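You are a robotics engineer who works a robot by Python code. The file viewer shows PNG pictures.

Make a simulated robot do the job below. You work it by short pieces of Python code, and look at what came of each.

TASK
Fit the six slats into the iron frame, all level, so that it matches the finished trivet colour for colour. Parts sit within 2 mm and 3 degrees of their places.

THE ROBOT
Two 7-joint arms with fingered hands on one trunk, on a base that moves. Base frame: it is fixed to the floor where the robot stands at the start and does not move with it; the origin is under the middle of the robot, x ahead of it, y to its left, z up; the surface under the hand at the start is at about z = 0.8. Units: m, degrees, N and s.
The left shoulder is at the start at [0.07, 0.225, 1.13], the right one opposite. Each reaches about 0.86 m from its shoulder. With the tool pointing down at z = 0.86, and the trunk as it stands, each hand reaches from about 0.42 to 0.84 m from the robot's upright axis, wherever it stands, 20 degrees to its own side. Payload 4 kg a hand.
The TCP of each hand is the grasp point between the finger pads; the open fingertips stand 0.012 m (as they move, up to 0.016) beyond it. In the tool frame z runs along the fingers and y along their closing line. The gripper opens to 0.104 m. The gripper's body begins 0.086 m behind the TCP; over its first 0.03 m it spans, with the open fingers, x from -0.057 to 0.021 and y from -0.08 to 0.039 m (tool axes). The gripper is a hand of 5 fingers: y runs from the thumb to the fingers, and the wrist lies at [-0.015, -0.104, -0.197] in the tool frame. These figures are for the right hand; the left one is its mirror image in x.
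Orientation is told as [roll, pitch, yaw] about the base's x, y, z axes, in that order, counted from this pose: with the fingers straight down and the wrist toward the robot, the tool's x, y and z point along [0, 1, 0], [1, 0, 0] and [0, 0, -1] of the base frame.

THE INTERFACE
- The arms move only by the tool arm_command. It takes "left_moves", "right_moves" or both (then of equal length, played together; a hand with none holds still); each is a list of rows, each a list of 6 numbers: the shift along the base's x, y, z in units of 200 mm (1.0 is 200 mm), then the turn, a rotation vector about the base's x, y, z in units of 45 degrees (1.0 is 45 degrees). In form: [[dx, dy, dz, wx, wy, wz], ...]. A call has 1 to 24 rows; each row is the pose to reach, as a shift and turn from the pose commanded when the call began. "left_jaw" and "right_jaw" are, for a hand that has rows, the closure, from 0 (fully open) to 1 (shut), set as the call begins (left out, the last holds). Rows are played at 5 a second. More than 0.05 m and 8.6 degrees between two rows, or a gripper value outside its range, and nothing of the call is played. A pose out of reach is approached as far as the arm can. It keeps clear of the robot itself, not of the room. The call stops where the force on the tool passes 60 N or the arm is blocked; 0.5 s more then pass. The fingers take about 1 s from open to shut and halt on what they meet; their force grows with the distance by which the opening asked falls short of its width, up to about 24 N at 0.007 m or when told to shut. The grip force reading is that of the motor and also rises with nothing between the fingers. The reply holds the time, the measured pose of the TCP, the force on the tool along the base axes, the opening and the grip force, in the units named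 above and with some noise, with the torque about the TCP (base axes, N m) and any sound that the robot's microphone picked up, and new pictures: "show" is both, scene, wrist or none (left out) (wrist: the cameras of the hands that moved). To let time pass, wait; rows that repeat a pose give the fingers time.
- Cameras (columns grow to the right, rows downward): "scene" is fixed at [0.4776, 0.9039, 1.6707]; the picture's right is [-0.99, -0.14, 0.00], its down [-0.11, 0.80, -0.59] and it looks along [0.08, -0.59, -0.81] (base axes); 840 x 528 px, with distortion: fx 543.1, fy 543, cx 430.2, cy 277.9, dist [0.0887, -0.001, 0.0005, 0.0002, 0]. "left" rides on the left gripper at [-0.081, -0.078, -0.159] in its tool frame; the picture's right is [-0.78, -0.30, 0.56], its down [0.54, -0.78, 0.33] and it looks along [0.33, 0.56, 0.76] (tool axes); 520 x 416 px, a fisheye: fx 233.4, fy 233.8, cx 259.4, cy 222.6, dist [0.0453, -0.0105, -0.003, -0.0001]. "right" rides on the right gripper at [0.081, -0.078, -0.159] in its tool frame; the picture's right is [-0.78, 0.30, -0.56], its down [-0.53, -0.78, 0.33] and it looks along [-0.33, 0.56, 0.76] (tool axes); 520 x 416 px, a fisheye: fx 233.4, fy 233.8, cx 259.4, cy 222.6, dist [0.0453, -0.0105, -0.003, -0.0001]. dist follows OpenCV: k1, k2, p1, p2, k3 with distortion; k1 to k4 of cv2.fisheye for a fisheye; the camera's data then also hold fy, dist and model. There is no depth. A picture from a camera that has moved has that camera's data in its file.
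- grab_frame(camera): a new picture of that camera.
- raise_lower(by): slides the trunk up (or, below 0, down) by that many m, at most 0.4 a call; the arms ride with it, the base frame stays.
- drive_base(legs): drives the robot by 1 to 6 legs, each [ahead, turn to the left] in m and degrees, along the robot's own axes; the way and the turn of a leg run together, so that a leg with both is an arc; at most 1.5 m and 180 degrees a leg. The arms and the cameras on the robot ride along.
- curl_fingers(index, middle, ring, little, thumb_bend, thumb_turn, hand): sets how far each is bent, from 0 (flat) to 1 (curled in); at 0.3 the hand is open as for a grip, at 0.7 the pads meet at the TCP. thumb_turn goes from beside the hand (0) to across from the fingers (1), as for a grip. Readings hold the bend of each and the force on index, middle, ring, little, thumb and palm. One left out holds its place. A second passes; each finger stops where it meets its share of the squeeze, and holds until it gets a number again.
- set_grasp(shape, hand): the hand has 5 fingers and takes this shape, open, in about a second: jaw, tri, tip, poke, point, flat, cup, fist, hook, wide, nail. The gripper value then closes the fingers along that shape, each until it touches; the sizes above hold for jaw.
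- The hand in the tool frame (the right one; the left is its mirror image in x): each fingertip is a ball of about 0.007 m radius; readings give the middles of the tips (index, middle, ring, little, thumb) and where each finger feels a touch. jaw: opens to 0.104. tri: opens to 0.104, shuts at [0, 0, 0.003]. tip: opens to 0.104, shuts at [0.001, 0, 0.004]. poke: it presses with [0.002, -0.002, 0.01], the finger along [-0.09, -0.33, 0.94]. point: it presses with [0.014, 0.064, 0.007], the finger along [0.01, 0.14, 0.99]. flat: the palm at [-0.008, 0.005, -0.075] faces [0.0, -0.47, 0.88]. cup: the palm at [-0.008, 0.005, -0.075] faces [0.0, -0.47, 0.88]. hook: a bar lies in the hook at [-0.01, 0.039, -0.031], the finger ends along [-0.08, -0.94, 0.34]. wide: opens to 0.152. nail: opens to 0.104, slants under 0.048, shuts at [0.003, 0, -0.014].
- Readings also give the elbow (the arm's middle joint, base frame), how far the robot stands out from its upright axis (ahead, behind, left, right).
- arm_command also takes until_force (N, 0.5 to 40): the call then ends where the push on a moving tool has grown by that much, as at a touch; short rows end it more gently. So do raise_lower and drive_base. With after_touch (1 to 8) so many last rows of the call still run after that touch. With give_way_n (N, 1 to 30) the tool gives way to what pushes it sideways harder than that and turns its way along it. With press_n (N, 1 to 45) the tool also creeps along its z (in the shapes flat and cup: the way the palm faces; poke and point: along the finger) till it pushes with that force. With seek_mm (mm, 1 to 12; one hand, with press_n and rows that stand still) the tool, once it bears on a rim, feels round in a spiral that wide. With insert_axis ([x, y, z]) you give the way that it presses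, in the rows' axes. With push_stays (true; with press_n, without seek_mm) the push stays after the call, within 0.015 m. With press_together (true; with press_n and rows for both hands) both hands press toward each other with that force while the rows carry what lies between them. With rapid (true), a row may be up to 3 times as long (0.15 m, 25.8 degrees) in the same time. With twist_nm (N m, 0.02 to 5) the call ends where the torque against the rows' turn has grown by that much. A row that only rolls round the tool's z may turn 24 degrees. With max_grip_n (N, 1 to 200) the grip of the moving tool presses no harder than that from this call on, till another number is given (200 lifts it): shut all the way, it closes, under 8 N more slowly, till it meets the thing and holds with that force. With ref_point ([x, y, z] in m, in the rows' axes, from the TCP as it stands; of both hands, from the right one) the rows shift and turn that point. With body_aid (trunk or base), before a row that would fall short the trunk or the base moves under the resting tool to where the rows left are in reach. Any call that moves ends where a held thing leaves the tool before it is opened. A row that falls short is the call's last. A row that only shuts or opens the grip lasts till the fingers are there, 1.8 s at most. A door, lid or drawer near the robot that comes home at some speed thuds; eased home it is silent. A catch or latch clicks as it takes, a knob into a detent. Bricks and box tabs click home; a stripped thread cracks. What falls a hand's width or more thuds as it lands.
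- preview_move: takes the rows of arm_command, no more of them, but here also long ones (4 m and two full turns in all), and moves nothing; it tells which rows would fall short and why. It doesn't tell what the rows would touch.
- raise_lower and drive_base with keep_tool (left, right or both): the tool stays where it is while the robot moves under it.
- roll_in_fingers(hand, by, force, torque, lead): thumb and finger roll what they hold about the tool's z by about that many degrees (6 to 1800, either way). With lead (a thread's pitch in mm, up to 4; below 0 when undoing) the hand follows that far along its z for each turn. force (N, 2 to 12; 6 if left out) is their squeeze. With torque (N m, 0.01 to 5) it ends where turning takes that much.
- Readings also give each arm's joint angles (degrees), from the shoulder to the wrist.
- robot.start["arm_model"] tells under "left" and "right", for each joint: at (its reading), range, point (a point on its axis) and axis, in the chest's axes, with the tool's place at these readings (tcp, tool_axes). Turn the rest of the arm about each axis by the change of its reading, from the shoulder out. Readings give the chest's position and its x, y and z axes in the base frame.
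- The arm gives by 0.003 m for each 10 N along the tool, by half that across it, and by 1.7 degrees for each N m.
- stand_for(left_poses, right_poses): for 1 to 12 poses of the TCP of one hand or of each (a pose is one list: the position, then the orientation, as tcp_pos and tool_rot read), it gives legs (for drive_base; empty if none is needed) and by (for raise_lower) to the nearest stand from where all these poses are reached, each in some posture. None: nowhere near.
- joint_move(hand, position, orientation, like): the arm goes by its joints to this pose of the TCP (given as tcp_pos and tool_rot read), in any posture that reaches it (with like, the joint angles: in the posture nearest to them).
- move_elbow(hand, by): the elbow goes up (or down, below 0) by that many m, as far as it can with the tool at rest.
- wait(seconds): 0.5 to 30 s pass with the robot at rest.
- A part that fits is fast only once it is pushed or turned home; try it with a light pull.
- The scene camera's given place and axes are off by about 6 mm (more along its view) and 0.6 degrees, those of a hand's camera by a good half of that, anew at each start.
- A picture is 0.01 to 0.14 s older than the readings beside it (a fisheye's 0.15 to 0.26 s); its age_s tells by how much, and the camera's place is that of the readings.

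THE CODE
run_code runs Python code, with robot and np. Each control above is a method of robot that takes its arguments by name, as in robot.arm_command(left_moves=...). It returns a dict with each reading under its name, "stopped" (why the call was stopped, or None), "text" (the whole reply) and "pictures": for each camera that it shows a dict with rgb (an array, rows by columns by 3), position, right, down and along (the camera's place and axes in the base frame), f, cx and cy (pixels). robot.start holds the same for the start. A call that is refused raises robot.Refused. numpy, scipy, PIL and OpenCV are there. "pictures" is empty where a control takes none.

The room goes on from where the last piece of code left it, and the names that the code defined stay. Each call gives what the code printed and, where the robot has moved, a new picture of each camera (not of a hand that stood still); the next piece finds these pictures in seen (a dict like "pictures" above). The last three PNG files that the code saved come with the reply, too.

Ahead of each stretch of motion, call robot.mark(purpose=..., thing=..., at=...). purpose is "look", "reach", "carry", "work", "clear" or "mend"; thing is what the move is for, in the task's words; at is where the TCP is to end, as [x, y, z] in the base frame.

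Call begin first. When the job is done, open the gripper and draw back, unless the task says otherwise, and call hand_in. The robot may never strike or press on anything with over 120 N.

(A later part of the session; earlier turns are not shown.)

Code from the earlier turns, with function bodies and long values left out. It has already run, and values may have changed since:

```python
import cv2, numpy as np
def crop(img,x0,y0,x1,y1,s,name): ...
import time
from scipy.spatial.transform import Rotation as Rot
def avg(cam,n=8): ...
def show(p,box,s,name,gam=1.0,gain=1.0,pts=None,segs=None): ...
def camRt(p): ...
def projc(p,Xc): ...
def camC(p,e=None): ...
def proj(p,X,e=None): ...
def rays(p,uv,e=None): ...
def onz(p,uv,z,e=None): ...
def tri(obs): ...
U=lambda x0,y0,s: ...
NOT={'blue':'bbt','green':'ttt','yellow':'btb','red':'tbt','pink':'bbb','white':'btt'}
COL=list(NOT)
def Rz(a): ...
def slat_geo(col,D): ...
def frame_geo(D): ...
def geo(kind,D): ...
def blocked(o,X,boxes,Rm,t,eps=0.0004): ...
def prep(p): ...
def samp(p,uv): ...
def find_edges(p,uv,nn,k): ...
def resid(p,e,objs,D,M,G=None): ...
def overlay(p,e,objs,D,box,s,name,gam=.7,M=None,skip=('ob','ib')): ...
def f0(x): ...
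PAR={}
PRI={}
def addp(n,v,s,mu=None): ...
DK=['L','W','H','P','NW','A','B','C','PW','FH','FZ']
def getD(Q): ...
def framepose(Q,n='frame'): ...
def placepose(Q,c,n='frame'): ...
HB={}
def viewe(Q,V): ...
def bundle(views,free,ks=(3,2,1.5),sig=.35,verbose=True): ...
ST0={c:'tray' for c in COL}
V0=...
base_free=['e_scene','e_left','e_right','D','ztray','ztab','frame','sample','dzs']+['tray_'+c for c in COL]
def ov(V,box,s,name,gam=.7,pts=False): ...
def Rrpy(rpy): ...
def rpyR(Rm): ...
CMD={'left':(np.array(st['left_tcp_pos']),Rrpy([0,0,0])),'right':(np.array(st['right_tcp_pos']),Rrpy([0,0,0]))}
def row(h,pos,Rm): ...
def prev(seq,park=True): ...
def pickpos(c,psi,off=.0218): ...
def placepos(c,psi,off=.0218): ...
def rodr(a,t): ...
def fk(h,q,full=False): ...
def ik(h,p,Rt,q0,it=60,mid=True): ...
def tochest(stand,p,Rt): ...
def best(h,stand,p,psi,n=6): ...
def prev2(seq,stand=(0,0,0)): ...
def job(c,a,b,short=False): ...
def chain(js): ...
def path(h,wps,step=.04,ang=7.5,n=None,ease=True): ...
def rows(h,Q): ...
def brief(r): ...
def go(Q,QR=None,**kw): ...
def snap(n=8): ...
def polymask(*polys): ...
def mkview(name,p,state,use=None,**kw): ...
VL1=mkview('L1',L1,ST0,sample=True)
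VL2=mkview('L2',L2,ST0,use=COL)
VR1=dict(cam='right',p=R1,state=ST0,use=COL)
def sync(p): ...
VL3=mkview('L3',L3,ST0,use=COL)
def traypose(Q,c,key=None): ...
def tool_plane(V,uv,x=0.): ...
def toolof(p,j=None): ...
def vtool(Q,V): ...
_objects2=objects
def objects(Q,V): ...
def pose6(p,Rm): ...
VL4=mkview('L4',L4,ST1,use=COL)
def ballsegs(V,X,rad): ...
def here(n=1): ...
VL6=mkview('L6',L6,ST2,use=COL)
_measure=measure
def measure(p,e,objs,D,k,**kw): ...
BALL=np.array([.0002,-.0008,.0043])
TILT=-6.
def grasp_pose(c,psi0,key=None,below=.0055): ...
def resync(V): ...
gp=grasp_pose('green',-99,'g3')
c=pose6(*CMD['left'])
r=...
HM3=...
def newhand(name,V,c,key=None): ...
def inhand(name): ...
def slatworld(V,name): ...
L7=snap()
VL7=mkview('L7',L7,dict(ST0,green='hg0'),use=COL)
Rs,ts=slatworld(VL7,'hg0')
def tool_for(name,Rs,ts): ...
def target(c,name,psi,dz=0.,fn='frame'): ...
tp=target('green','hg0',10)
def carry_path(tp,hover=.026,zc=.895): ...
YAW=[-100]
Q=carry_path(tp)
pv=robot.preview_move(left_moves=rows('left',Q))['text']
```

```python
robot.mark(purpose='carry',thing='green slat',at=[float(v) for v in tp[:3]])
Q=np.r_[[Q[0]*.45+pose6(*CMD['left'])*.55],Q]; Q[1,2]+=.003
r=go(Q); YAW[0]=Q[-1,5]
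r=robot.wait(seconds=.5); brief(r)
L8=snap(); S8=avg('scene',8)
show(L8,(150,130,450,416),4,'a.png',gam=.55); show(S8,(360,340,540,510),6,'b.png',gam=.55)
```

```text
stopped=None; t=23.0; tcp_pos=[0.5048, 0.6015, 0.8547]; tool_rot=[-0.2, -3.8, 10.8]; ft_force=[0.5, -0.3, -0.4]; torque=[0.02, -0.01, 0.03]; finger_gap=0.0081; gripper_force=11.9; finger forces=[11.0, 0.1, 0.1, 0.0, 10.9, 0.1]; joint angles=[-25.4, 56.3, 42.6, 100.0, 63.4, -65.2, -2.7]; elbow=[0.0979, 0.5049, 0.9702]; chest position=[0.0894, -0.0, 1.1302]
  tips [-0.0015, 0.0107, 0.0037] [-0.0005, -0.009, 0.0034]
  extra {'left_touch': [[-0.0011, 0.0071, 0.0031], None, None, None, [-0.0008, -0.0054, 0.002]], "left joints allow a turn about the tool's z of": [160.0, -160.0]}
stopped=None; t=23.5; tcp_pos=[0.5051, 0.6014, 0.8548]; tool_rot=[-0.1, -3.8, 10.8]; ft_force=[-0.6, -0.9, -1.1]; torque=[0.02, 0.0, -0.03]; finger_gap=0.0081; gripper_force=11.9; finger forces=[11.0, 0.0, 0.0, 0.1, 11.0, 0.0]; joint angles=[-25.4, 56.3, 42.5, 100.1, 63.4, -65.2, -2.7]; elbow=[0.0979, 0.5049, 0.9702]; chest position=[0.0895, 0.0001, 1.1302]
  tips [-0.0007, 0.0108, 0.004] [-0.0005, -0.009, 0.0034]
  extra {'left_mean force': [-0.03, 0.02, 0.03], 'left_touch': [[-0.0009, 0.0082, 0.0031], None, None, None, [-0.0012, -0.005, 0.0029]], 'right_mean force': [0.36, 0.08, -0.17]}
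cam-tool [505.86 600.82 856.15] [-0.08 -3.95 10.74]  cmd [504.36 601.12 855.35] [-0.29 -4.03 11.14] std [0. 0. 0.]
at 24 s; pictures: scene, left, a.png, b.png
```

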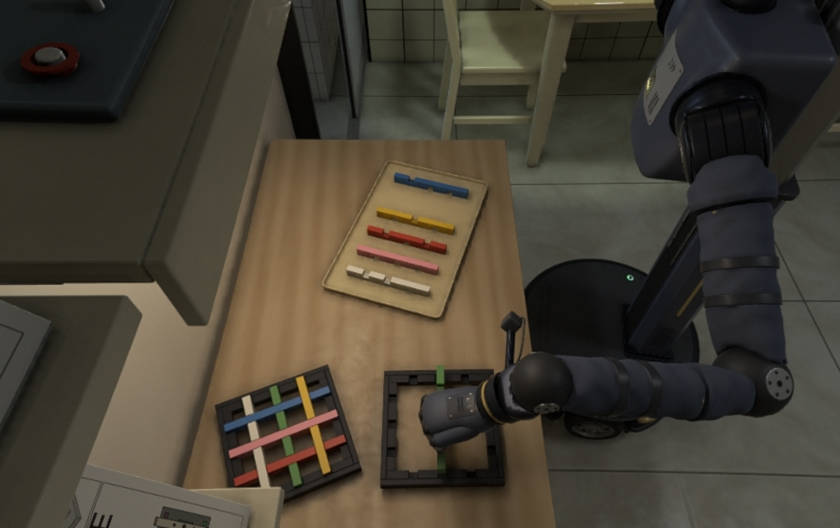

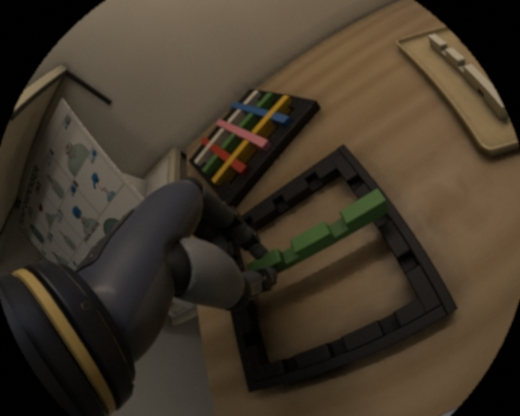

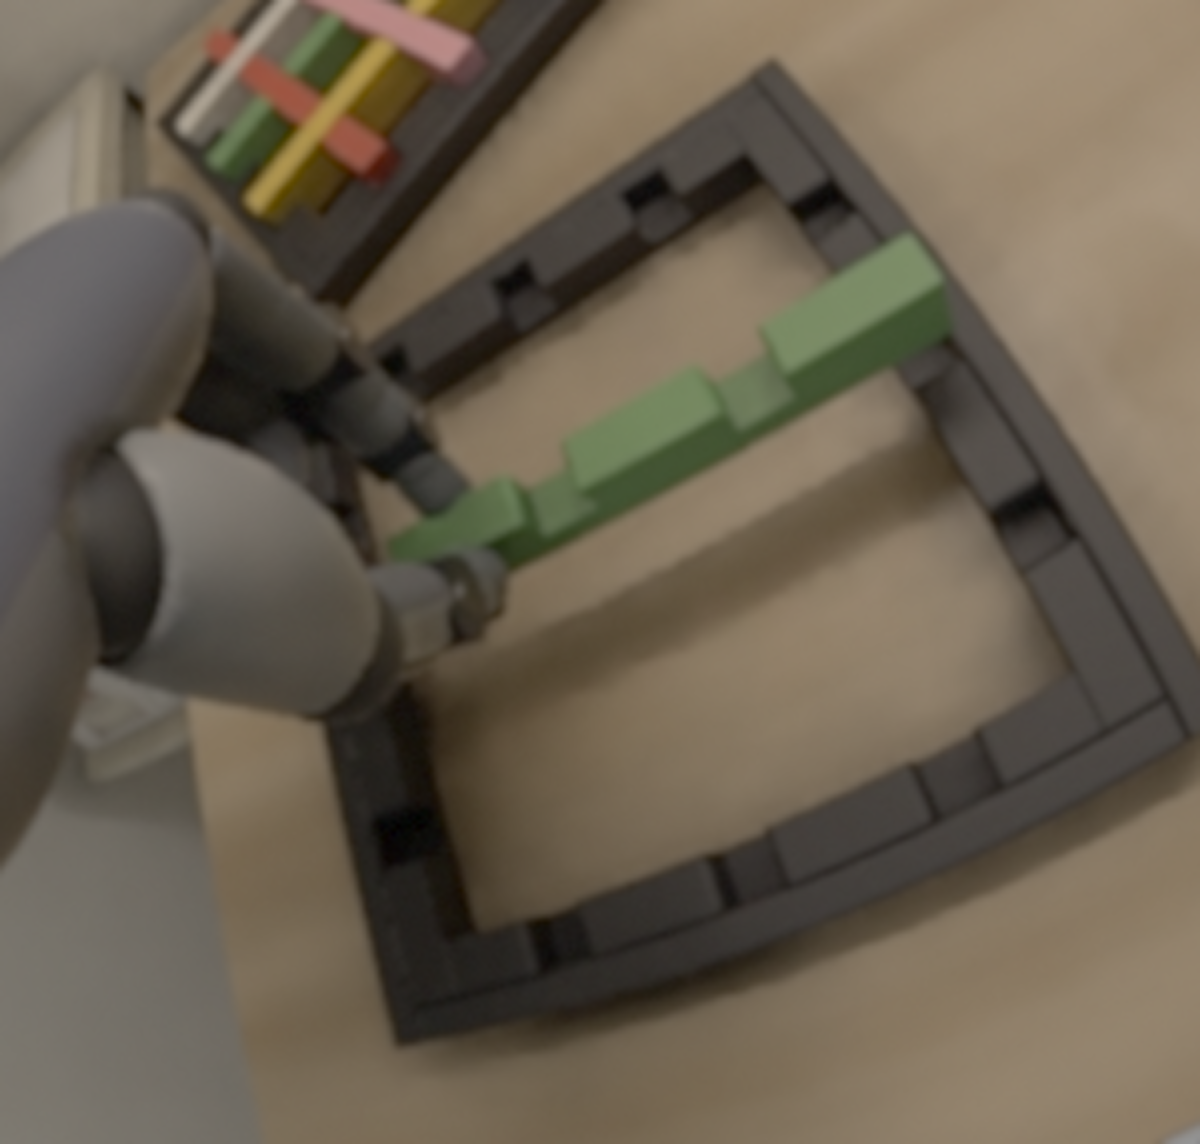

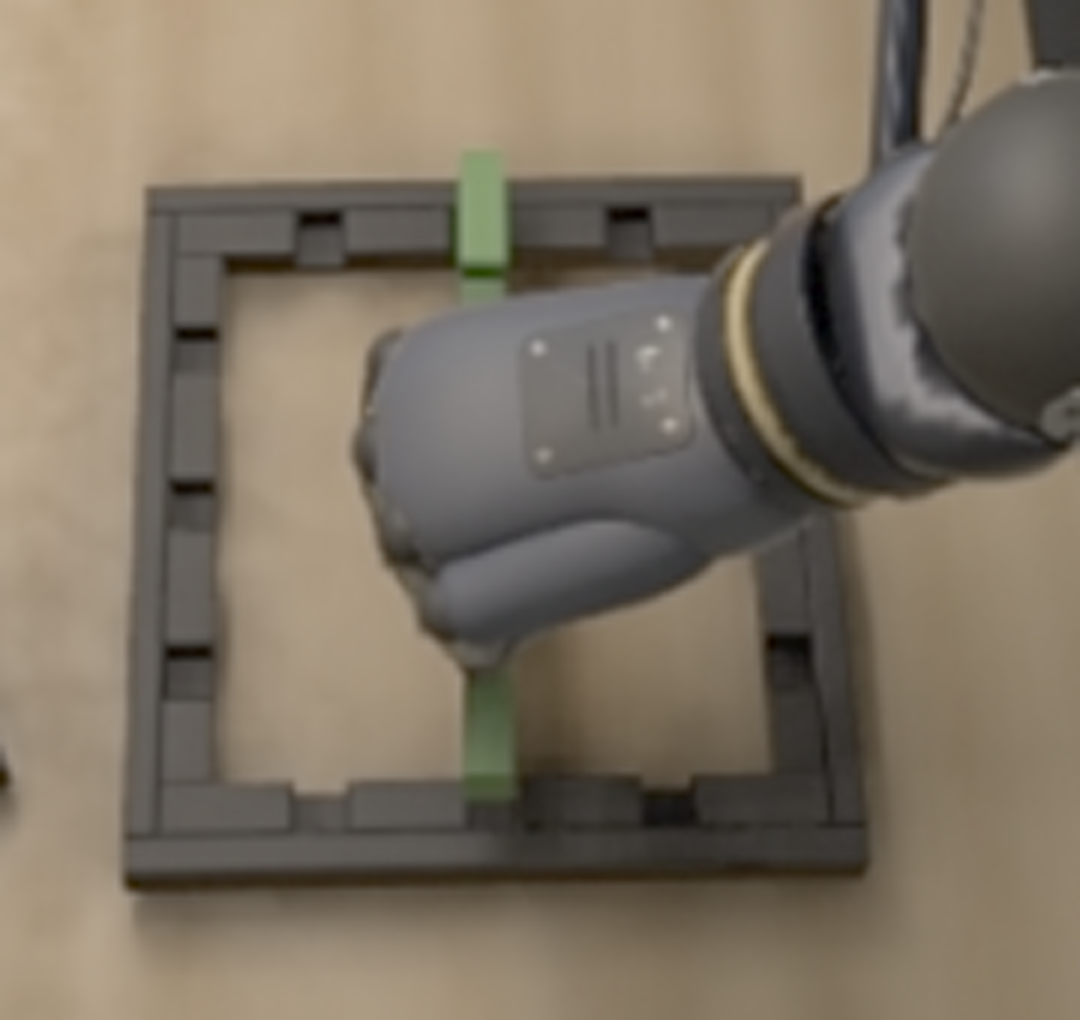

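```python
def objects(Q,V):
    if 'tv' in V: V=dict(V,tool=vtool(Q,V['tv']))
    elif 'j' in V: V=dict(V,tool=vtool(Q,V))
    return _objects2(Q,V)
def measure(p,e,objs,D,k,**kw):
    kw.setdefault('skip',() if p.get('close') else ('bl','bc','ob','ib'))
    return _measure(p,e,objs,D,k,**kw)
def smask(*polys):
    m=np.zeros((528,840),np.uint8)
    for P in polys: cv2.fillPoly(m,[np.array(P)],1)
    m[484:,:287]=1
    return m>0
L8['mask']=HM3; L8['close']=True
S8['mask']=smask([[416,392],[440,386],[476,382],[492,369],[500,300],[840,300],[840,430],[497,430],[447,454],[432,455],[416,430]])
HB['hg1']=HB['hg0']; addp('hg1',PAR['hg0'],[.003,.003,.003,.05,.05,.05])
STh=dict(ST0,green='hg1')
VL8=mkview('L8',L8,STh,sample=True); VS8=dict(cam='scene',p=S8,state=STh,tv=VL8,use=['green','frame'],name='S8')
ov(VL8,(170,70,480,400),3.5,'a.png',.55)
bundle([VL8,VS8],['jL8','hg1'],ks=(4,3,2))
VA=V0+[VL1,VR1,VL2,VL3,VL4,VL6,VL7,VL8,VS8]
FREE=base_free+['jL1','jL2','jL3','jL4','jL6','jL7','jL8','g2','g3','hg0','hg1']
PRI['D']=(PAR['D'].copy(),PRI['D'][1])
t0=time.time(); bundle(VA,FREE,ks=(2,1.5,1.2)); print(time.time()-t0)
def report(V,c,name,fn='frame'):
    Rs,ts=slatworld(V,name); Ro,to=placepose(PAR,c,fn)
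    if (Ro.T@Rs)[0,0]<0: Ro=Ro@Rz(np.pi)
    L=getD(PAR)['L']; print('slat in place axes: mid',np.round((ts-to)@Ro*1000,2),'ends',[np.round((ts+Rs@[s*L/2,0,0]-to)@Ro*1000,2) for s in(-1,1)],'rot',np.round(Rot.from_matrix(Ro.T@Rs).as_euler('xyz',degrees=True),2))
report(VL8,'green','hg1')
ov(VL8,(220,130,470,400),4.5,'b.png',.55); ov(VS8,(370,355,520,500),7,'c.png',.55)
```

```text
hg1 [-22.68  -0.88  16.71 -43.01  19.77  33.81] +- [0.16 0.18 0.39 6.59 6.06 2.39]
L8 1448 med 0.27 [-0.56  0.13  0.06 -1.35  2.87 -1.33]
S8 344 med 0.24 
e_scene [  1.2    1.36   5.06  -8.44 -10.22 -20.69] +- [1.63 1.39 1.7  1.04 1.57 1.3 ]
e_left [-0.8   0.9   3.38 -1.99  2.14 -4.11] +- [0.88 0.72 1.03 0.92 0.84 1.24]
e_right [ 1.75 -0.88  1.62  7.65  5.36  2.89] +- [1.11 1.18 1.42 1.87 2.58 1.81]
D [167.12  11.98  18.69  43.64  13.25  93.08  71.58  84.84  14.25  14.03   0.83] +- [0.3  0.03 0.08 0.08 0.1  0.16 0.13 0.17 0.14 0.14 0.36]
ztray [808.43] +- [1.45]
ztab [807.63] +- [1.53]
frame [509.17 579.09 181.34] +- [0.64 0.65 1.57]
sample [745.76 635.56 551.39] +- [0.93 0.88 1.66]
dzs [4.09] +- [0.37]
tray_blue [ 610.04   50.32 -149.16] +- [0.57 0.55 1.76]
tray_green [ 617.86  103.62 -151.03] +- [0.6  0.52 1.87]
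tray_yellow [ 626.01  157.02 -150.49] +- [0.57 0.49 1.37]
tray_red [ 634.21  210.36 -151.25] +- [0.58 0.49 1.38]
tray_pink [ 642.19  263.85 -150.6 ] +- [0.86 0.52 2.08]
tray_white [ 650.42  317.06 -149.44] +- [0.68 0.55 2.36]
g2 [ 623.4    73.36 -146.1 ] +- [0.6  0.55 2.35]
g3 [ 627.1   100.77 -175.58] +- [0.59 0.53 2.22]
hg0 [-22.22  -0.63  17.03 -33.77   2.82  19.2 ] +- [ 0.61  0.68  1.61  7.75 19.62  8.85]
hg1 [-22.36  -0.82  16.78 -42.01  16.13  34.23] +- [0.57 0.51 1.43 6.87 6.17 2.71]
scene 1469 med 0.14 
left 554 med 0.15 
right 384 med 0.17 
L1 670 med 0.17 [-1.11 -0.59  2.69 -0.87  2.36  1.27]
right 427 med 0.16 
L2 720 med 0.16 [0.29 0.22 0.53 1.27 0.78 0.18]
L3 722 med 0.16 [-0.08  0.78 -1.77 -3.64 -2.04  2.04]
L4 649 med 0.16 [-0.54 -0.6  -0.17  0.63 -0.83  0.02]
L6 956 med 0.13 [-0.22  0.37 -0.63  0.52 -3.01 -1.22]
L7 825 med 0.12 [ 0.04 -0.37  0.03 -0.22 -0.8  -1.07]
L8 1433 med 0.22 [-0.06  0.02 -0.09 -1.61  2.16 -0.93]
S8 341 med 0.24 
163.87996339797974
slat in place axes: mid [-0.62 -0.7  26.64] ends [array([-84.15,   1.18,  25.44]), array([82.91, -2.57, 27.84])] rot [-0.23 -0.82 -1.29]
at 24 s; pictures: a.png, b.png, c.png
```

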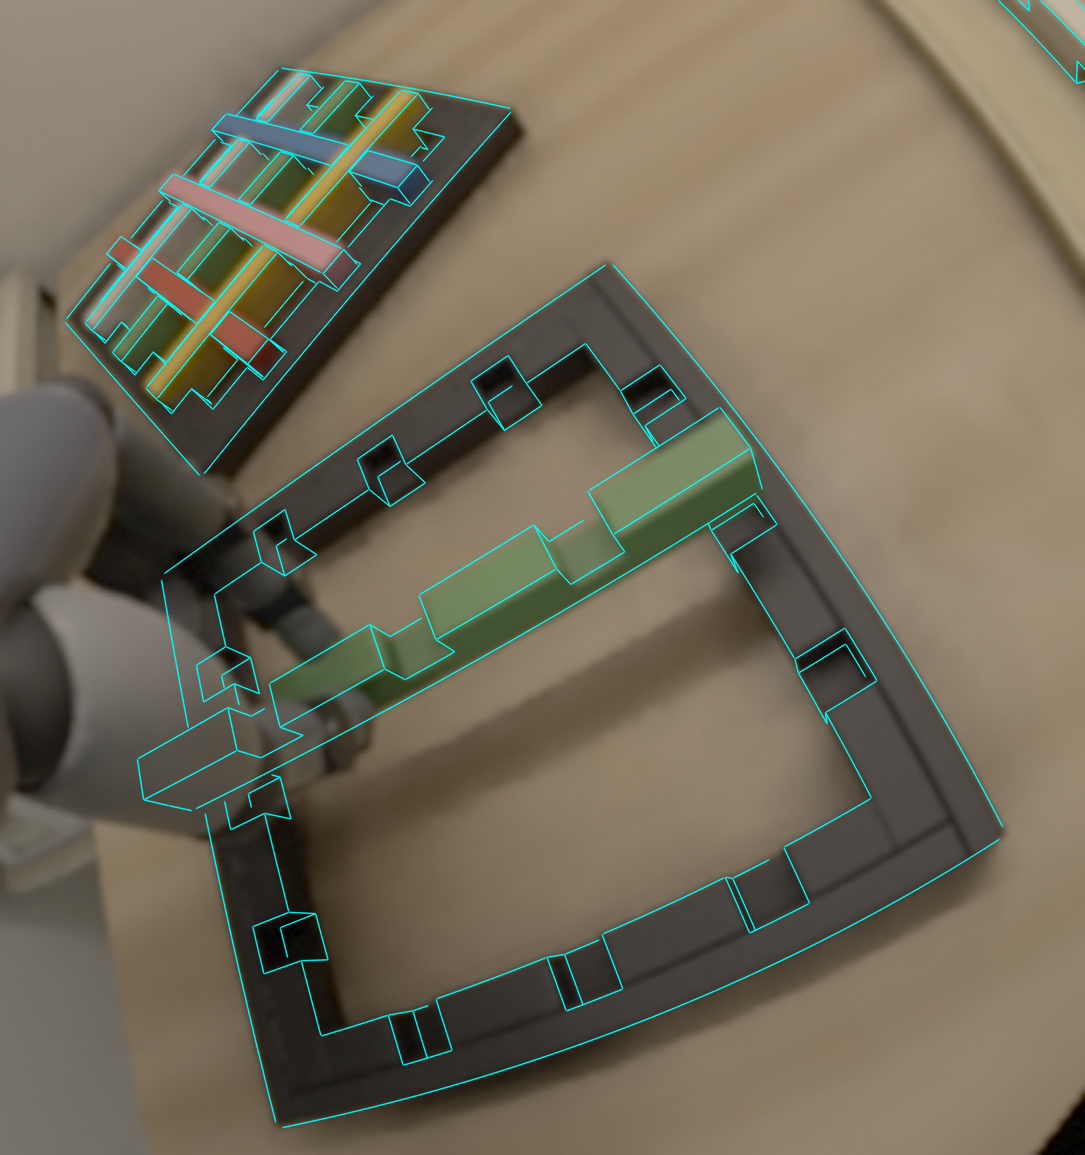

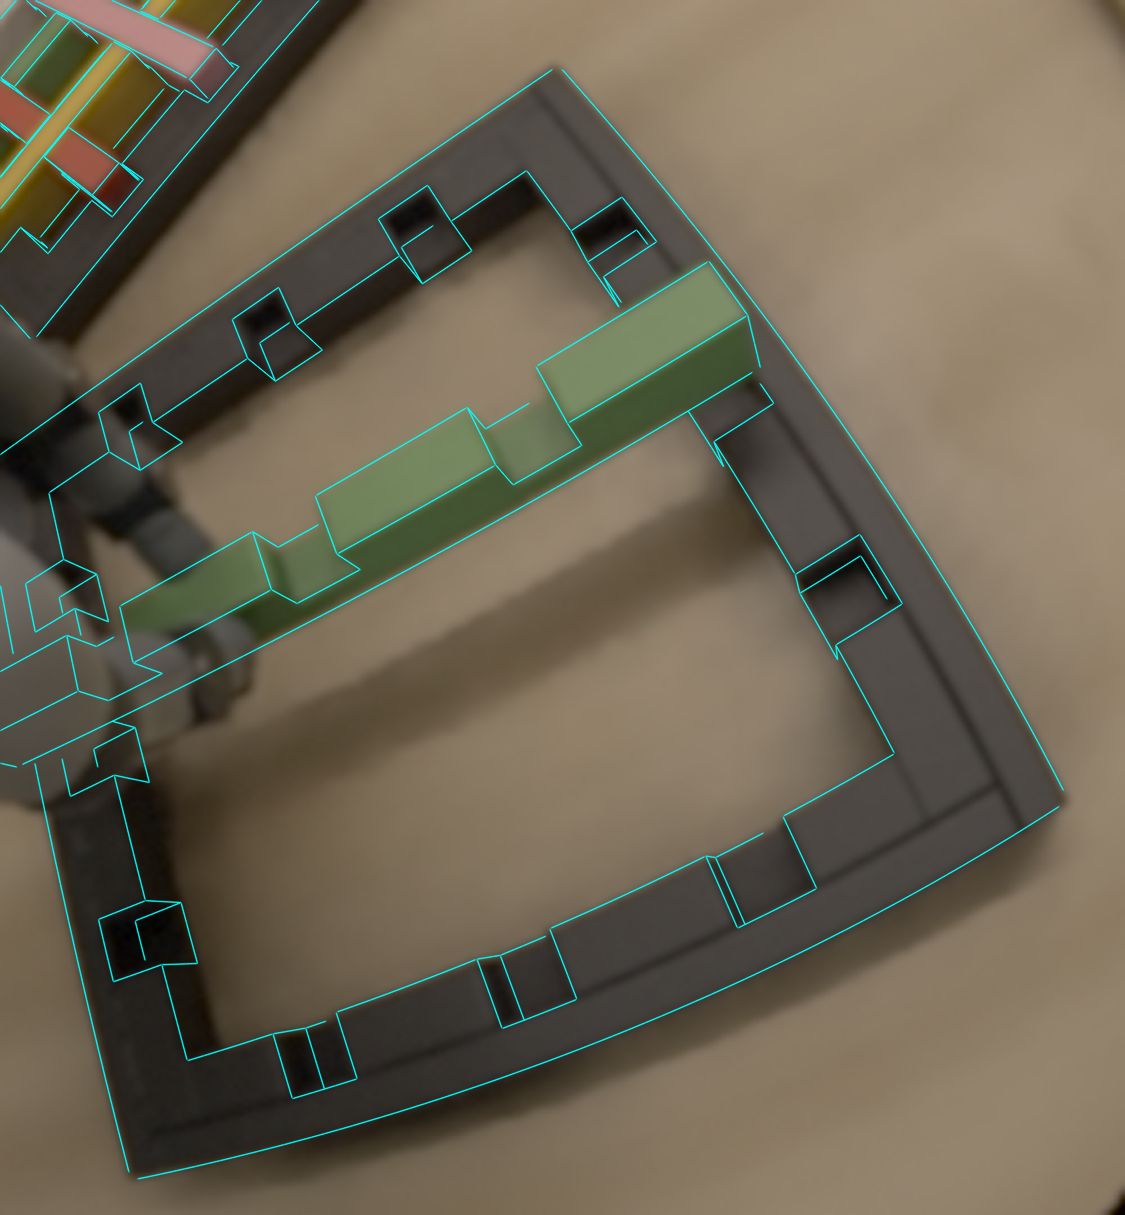

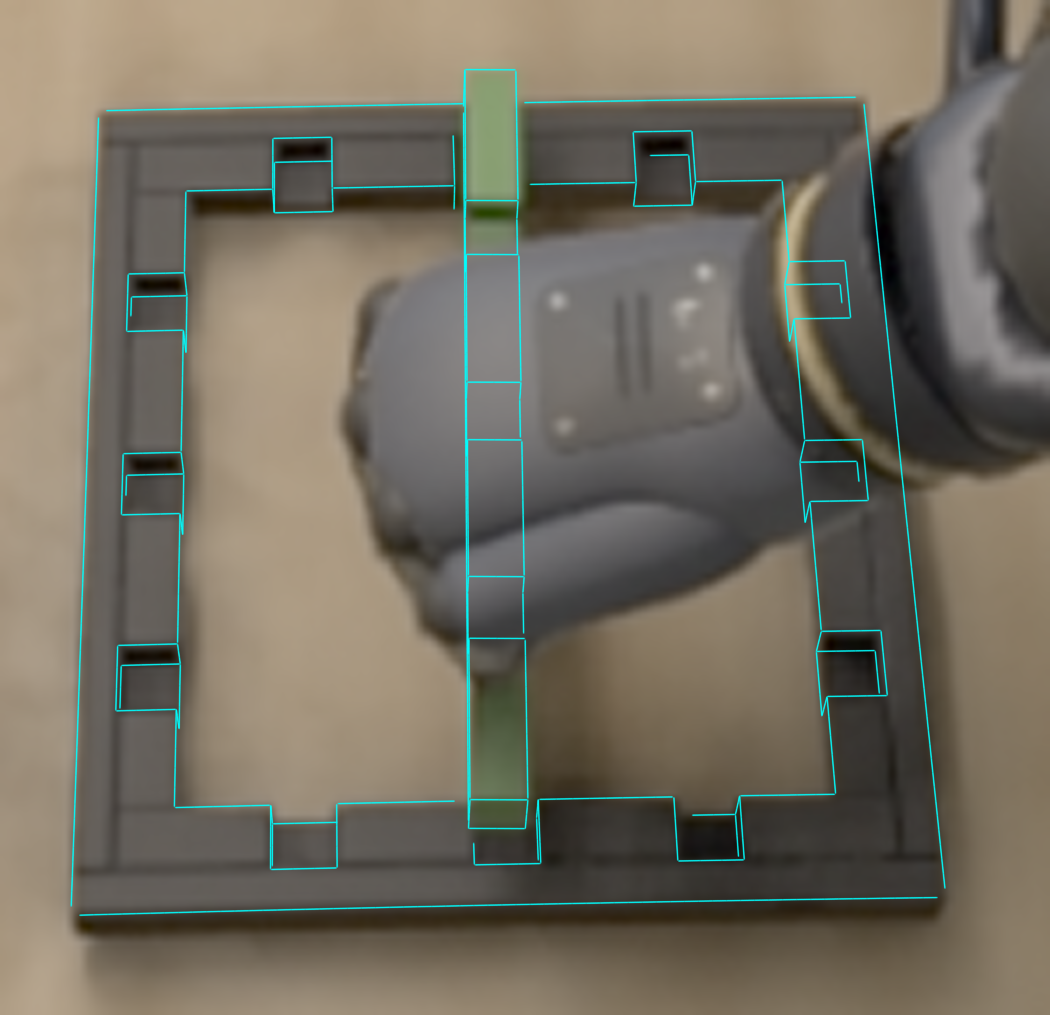

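```python
from functools import lru_cache
@lru_cache(400)
def _geo(kind,Dt):
    D=dict(zip(DK,Dt)); return frame_geo(D) if kind=='frame' else slat_geo(kind,D)
def geo(kind,D): return _geo(kind,tuple(float(D[k]) for k in DK))
class Trk(dict):
    def __getitem__(s,k): s.used.add(k); return dict.__getitem__(s,k)
_camRt=camRt
def camRt(p):
    if 'Rt_' not in p: p['Rt_']=_camRt(p)
    return p['Rt_']
def vres(Q,V): return resid(V['p'],viewe(Q,V),objects(Q,V),getD(Q),V['M'])
def bundle(views,free,ks=(3,2,1.5),sig=.35,verbose=True,its=4):
    idx=dict(zip(free,np.cumsum([0]+[len(PAR[n]) for n in free]))); N=sum(len(PAR[n]) for n in free)
    for k in ks:
        Js=[];rs=[]
        for V in views:
            V['M']=measure(V['p'],viewe(PAR,V),objects(PAR,V),getD(PAR),k,use=V.get('use'))
            T=Trk(PAR); T.used=set(); r0=vres(T,V); J=np.zeros((len(r0),N))
            for n in free:
                if n not in T.used: continue
                for i in range(len(PAR[n])):
                    Q=dict(PAR); v=PAR[n].copy(); v[i]+=1e-5; Q[n]=v; J[:,idx[n]+i]=(vres(Q,V)-r0)/1e-5
            s_=sig*V.get('sig',1); Js.append(J/s_); rs.append(r0/s_)
        J=np.concatenate(Js); r0=np.concatenate(rs); x0=np.concatenate([PAR[n] for n in free])
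        mu=np.concatenate([PRI[n][0] for n in free]); pw=1/np.concatenate([PRI[n][1] for n in free])**2; dx=np.zeros(N)
        for it in range(25):
            rr=r0+J@dx; w=.36/(1+rr**2/(1 if it>5 else 9)); Hs=J.T@(J*w[:,None])+np.diag(pw)
            dx=np.linalg.solve(Hs,-J.T@(w*r0)-pw*(x0-mu))
        for n in free: PAR[n]=x0[idx[n]:idx[n]+len(PAR[n])]+dx[idx[n]:idx[n]+len(PAR[n])]
    sd=np.sqrt(np.diag(np.linalg.inv(Hs)))
    if verbose:
        for n in free:
            if not n.startswith('j') and (verbose is True or n in verbose): print(n,np.round(PAR[n]*1000,2),'+-',np.round(sd[idx[n]:idx[n]+len(PAR[n])]*1000,2))
        for V in views:
            if verbose is True or V in views[-2:]:
                r=vres(PAR,V); print(V.get('name',V['cam']),len(r),'med',np.round(np.median(np.abs(r)),2), np.round(PAR[V['j']]*1000,2) if 'j' in V else '')
PAR['D'][DK.index('FZ')]=.0049; PAR['dzs'][:]=0; PRI['dzs']=(np.zeros(1),np.array([.0003])); PRI['D']=(PAR['D'].copy(),PRI['D'][1])
for V in V0+[VL1,VR1]: V['sig']=1.5
t0=time.time(); bundle(VA,FREE,ks=(2,1.5,1.2,1.2)); print(time.time()-t0)
report(VL8,'green','hg1')
ov(VL8,(290,135,420,265),8,'a.png',.5); ov(VL8,(230,270,470,400),5,'b.png',.5); show(L8,(290,135,420,265),8,'c.png',gam=.5)
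```

```text
e_scene [  1.27   1.32   6.    -8.27 -10.28 -19.78] +- [1.86 1.5  1.84 1.18 1.82 1.57]
e_left [-0.81  0.68  3.72 -1.57  2.7  -3.52] +- [0.89 0.74 1.04 1.01 0.9  1.4 ]
e_right [ 1.97 -1.02  1.48  5.43  4.53  1.77] +- [1.17 1.26 1.48 2.09 2.77 1.99]
D [167.06  11.97  18.74  43.56  13.12  93.01  71.58  84.74  14.09  14.09   4.21] +- [0.33 0.03 0.08 0.09 0.09 0.18 0.15 0.19 0.15 0.14 0.26]
ztray [808.19] +- [1.46]
ztab [807.56] +- [1.56]
frame [509.44 578.73 180.37] +- [0.7  0.69 1.81]
sample [745.99 634.85 550.54] +- [1.01 0.97 1.96]
dzs [0.61] +- [0.23]
tray_blue [ 609.72   49.96 -149.75] +- [0.62 0.6  1.99]
tray_green [ 617.56  103.25 -151.75] +- [0.63 0.56 2.19]
tray_yellow [ 625.78  156.63 -151.42] +- [0.6  0.54 1.61]
tray_red [ 634.04  209.96 -152.39] +- [0.61 0.54 1.6 ]
tray_pink [ 642.44  263.38 -152.14] +- [1.02 0.58 2.64]
tray_white [ 650.38  316.63 -150.29] +- [0.75 0.61 2.99]
g2 [ 623.1    72.97 -146.97] +- [0.64 0.59 2.44]
g3 [ 626.88  100.38 -176.35] +- [0.63 0.57 2.36]
hg0 [-22.34  -0.3   17.19 -35.19   4.42  18.72] +- [ 0.63  0.68  1.58  7.48 18.18  8.26]
hg1 [-22.47  -0.5   16.81 -43.68  16.82  34.73] +- [0.59 0.56 1.43 6.62 6.02 2.74]
scene 1470 med 0.16 
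left 552 med 0.16 
right 381 med 0.19 
L1 663 med 0.17 [-1.   -0.39  2.57 -0.53  2.36  1.82]
right 416 med 0.17 
L2 719 med 0.16 [0.32 0.16 0.52 1.4  0.99 0.05]
L3 718 med 0.16 [-0.05  0.78 -1.79 -3.29 -1.87  1.85]
L4 650 med 0.15 [-0.47 -0.61 -0.14  0.78 -0.61 -0.16]
L6 955 med 0.13 [-0.21  0.42 -0.56  0.82 -2.61 -1.42]
L7 818 med 0.12 [ 0.09 -0.38  0.05 -0.04 -0.67 -1.13]
L8 1422 med 0.21 [ 0.17 -0.01 -0.27 -1.45  2.15 -0.67]
S8 340 med 0.25 
8.783537149429321
slat in place axes: mid [-0.58 -0.69 26.82] ends [array([-84.08,   1.16,  25.55]), array([82.92, -2.54, 28.09])] rot [-0.33 -0.87 -1.27]
at 24 s; pictures: a.png, b.png, c.png
```

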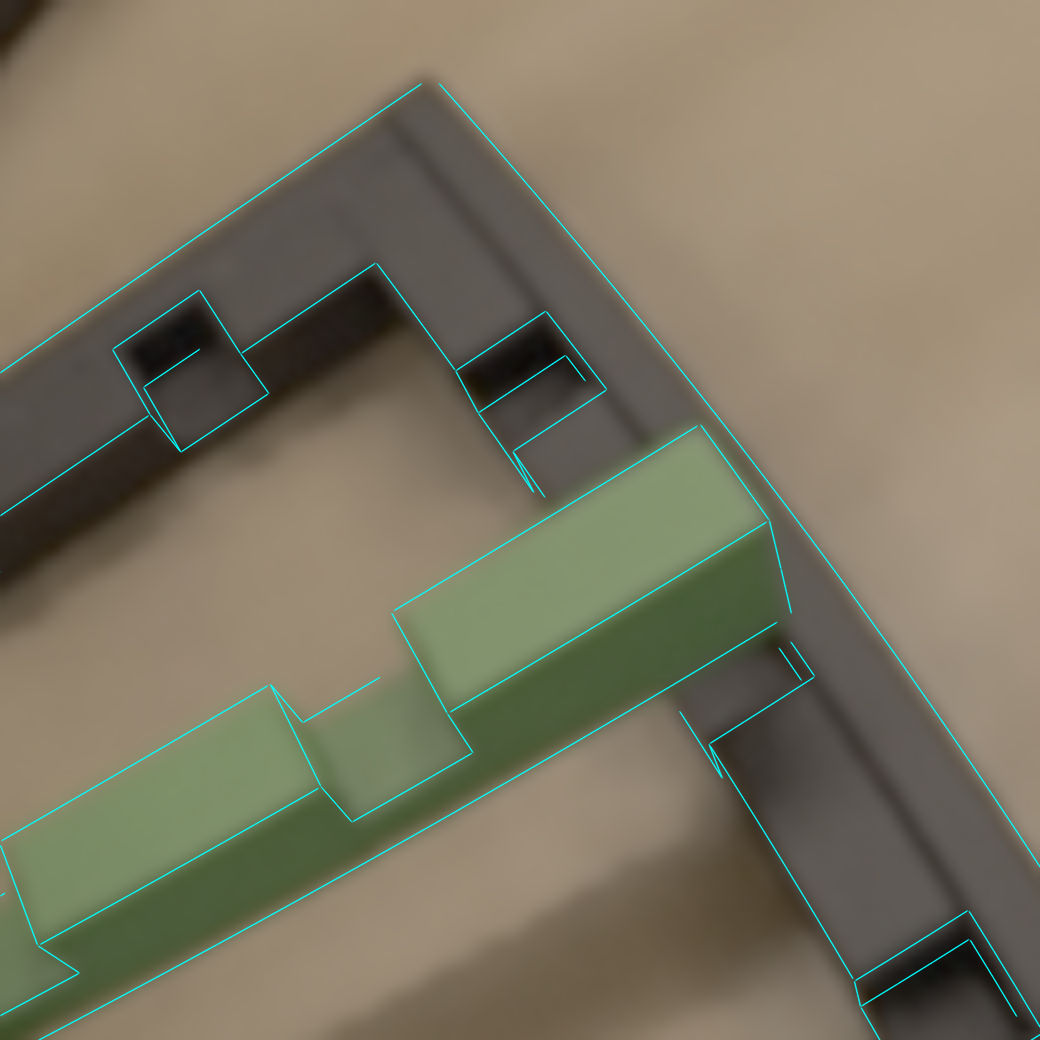

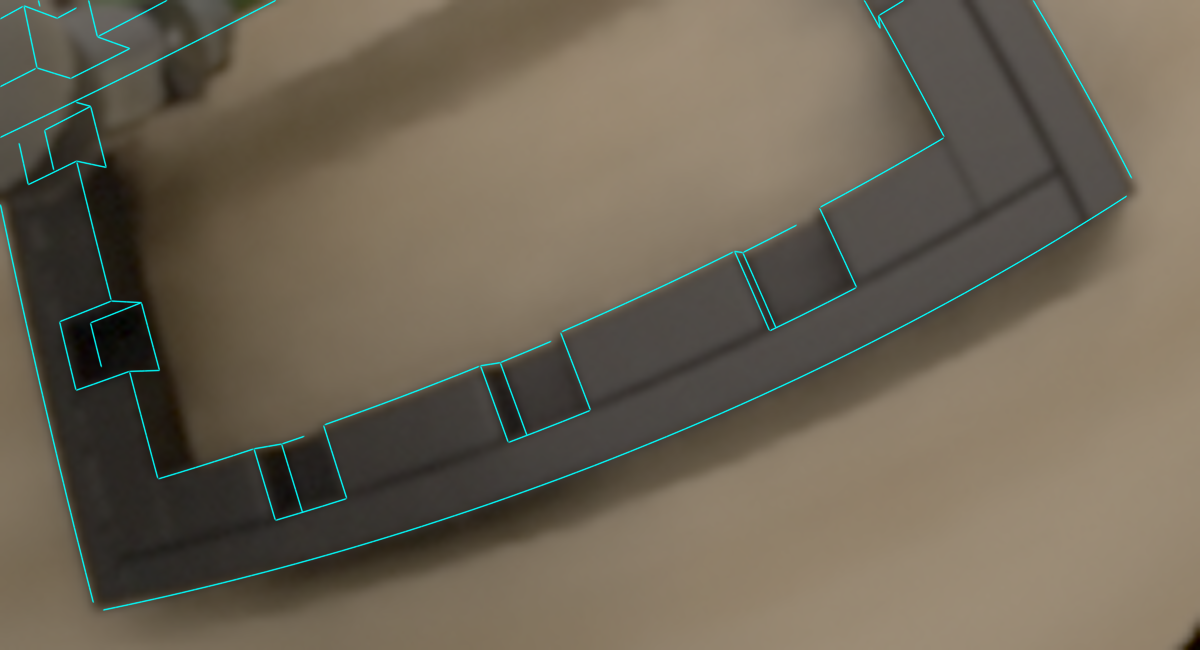

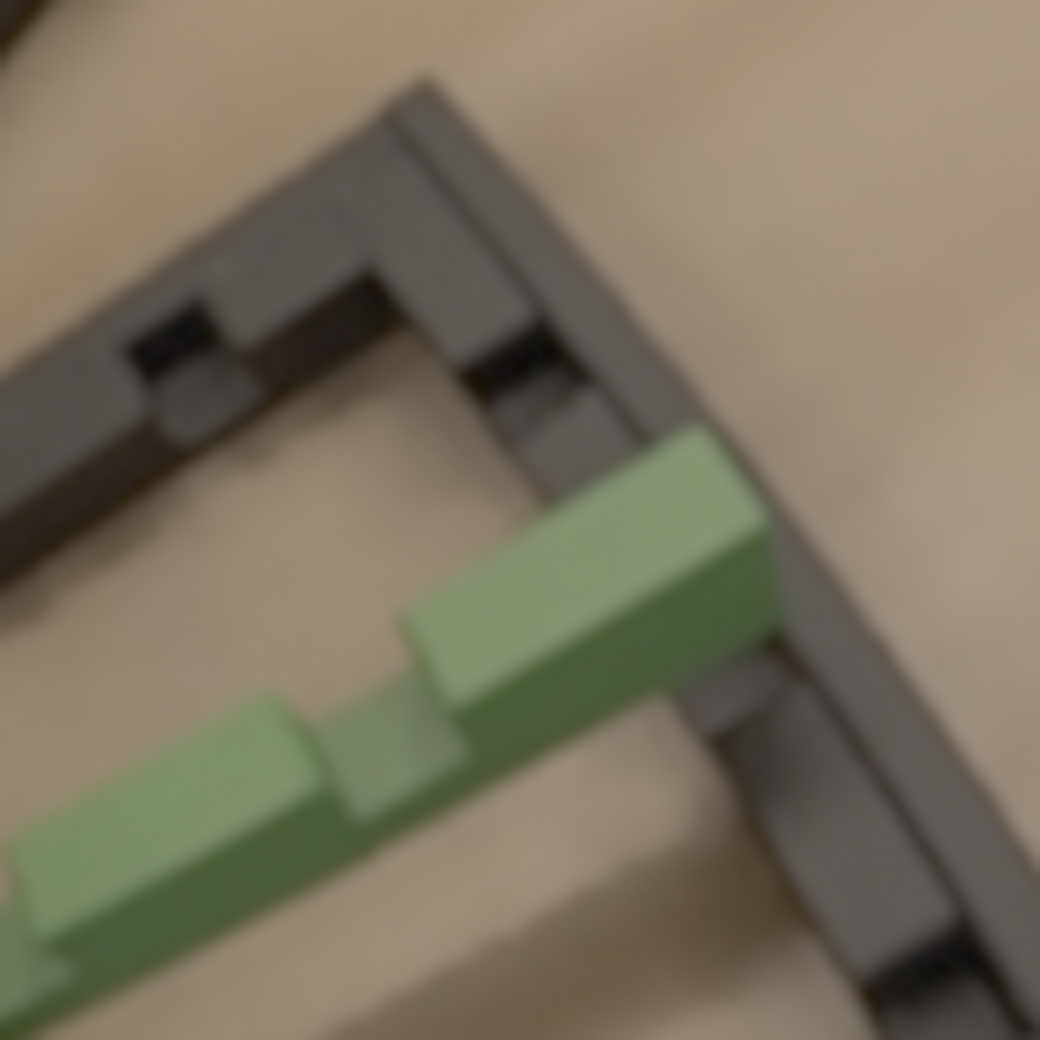

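```python
resync(VL8)
tp=target('green','hg1',10,dz=.013); c=pose6(*CMD['left']); print(c,tp)
r=go(np.array([c+(tp-c)*[s,s,z,s,s,s] for s,z in((.6,.4),(1,.85),(1,1))]))
r=robot.wait(seconds=.5); brief(r)
def look(name,c,prev,state,smk,fn='frame',extra=(),scene=True,suse=None):
    Lp=snap(); Lp['mask']=HM3; Lp['close']=True
    h='h'+name; Rh,th=inhand(prev); HB[h]=Rh; addp(h,np.r_[th,0,0,0],[.001,.001,.001,.03,.03,.03])
    s=dict(state); s[c]=h; use=['frame',c]+[k for k in s if s[k]=='placed']
    V=mkview(name,Lp,s,use=use,fn=fn); vs=[V]
    if scene:
        Sp=avg('scene',8); Sp['mask']=smk; vs.append(dict(cam='scene',p=Sp,state=s,tv=V,use=suse or [c],name='S'+name,fn=fn))
    bundle(vs,['j'+name,h]+list(extra),ks=(3,2,1.5,1.2,1.2)); report(V,c,h,fn)
    return vs
vs9=look('9','green','hg1',ST0,S8['mask'])
ov(vs9[0],(220,130,470,400),4.5,'a.png',.55); ov(vs9[1],(370,355,520,500),7,'b.png',.55); show(vs9[0]['p'],(310,150,420,260),9,'c.png',gam=.5)
```

```text
[ 0.5054  0.6003  0.8559 -0.1714 -3.8348 10.779 ] [ 0.5042  0.6009  0.8418 -1.0358 -3.4805 12.1059]
stopped=None; t=24.6; tcp_pos=[0.5037, 0.601, 0.8416]; tool_rot=[-1.1, -3.8, 12.3]; ft_force=[0.7, 1.0, -0.1]; torque=[-0.02, 0.01, -0.01]; finger_gap=0.0081; gripper_force=12.0; finger forces=[10.9, 0.0, 0.1, 0.0, 11.0, 0.0]; joint angles=[-26.3, 55.5, 41.7, 99.2, 63.1, -63.1, -2.0]; elbow=[0.0942, 0.5088, 0.9654]; chest position=[0.09, 0.0009, 1.1286]
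  tips [-0.0007, 0.0108, 0.004] [-0.0005, -0.009, 0.0034]
  extra {'left_touch': [[-0.0008, 0.0073, 0.0021], None, None, None, [-0.0006, -0.0041, 0.0036]], "left joints allow a turn about the tool's z of": [160.0, -170.0]}
stopped=None; t=25.1; tcp_pos=[0.5037, 0.6011, 0.8414]; tool_rot=[-1.1, -3.8, 12.3]; ft_force=[-0.1, 0.6, 0.0]; torque=[0.02, 0.02, 0.01]; finger_gap=0.0081; gripper_force=11.7; finger forces=[11.0, 0.0, 0.1, 0.0, 11.0, 0.0]; joint angles=[-26.3, 55.5, 41.7, 99.2, 63.1, -63.1, -2.0]; elbow=[0.0942, 0.5088, 0.9654]; chest position=[0.09, 0.001, 1.1286]
  tips [-0.0007, 0.0108, 0.004] [-0.0005, -0.009, 0.0034]
  extra {'left_mean force': [0.0, -0.27, -0.54], 'left_touch': [[-0.0017, 0.0061, 0.0026], None, None, None, [-0.0009, -0.0047, 0.002]], 'right_mean force': [-0.23, 0.3, -0.29]}
cam-tool [502.98 603.5  842.24] [-1.08 -3.88 12.15]  cmd [504.18 600.88 841.78] [-1.04 -3.48 12.11] std [0. 0. 0.]
h9 [-22.48  -0.46  16.81  -1.64   0.33   0.2 ] +- [0.14 0.15 0.33 6.02 5.54 2.25]
9 782 med 0.15 [ 1.22 -0.38 -0.67 -0.46  2.21  0.59]
S9 28 med 0.11 
slat in place axes: mid [ 1.07  1.16 13.22] ends [array([-82.46,   1.2 ,  13.34]), array([84.6 ,  1.11, 13.11])] rot [-0.4   0.08 -0.03]
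at 25 s; pictures: scene, left, a.png, b.png, c.png
```

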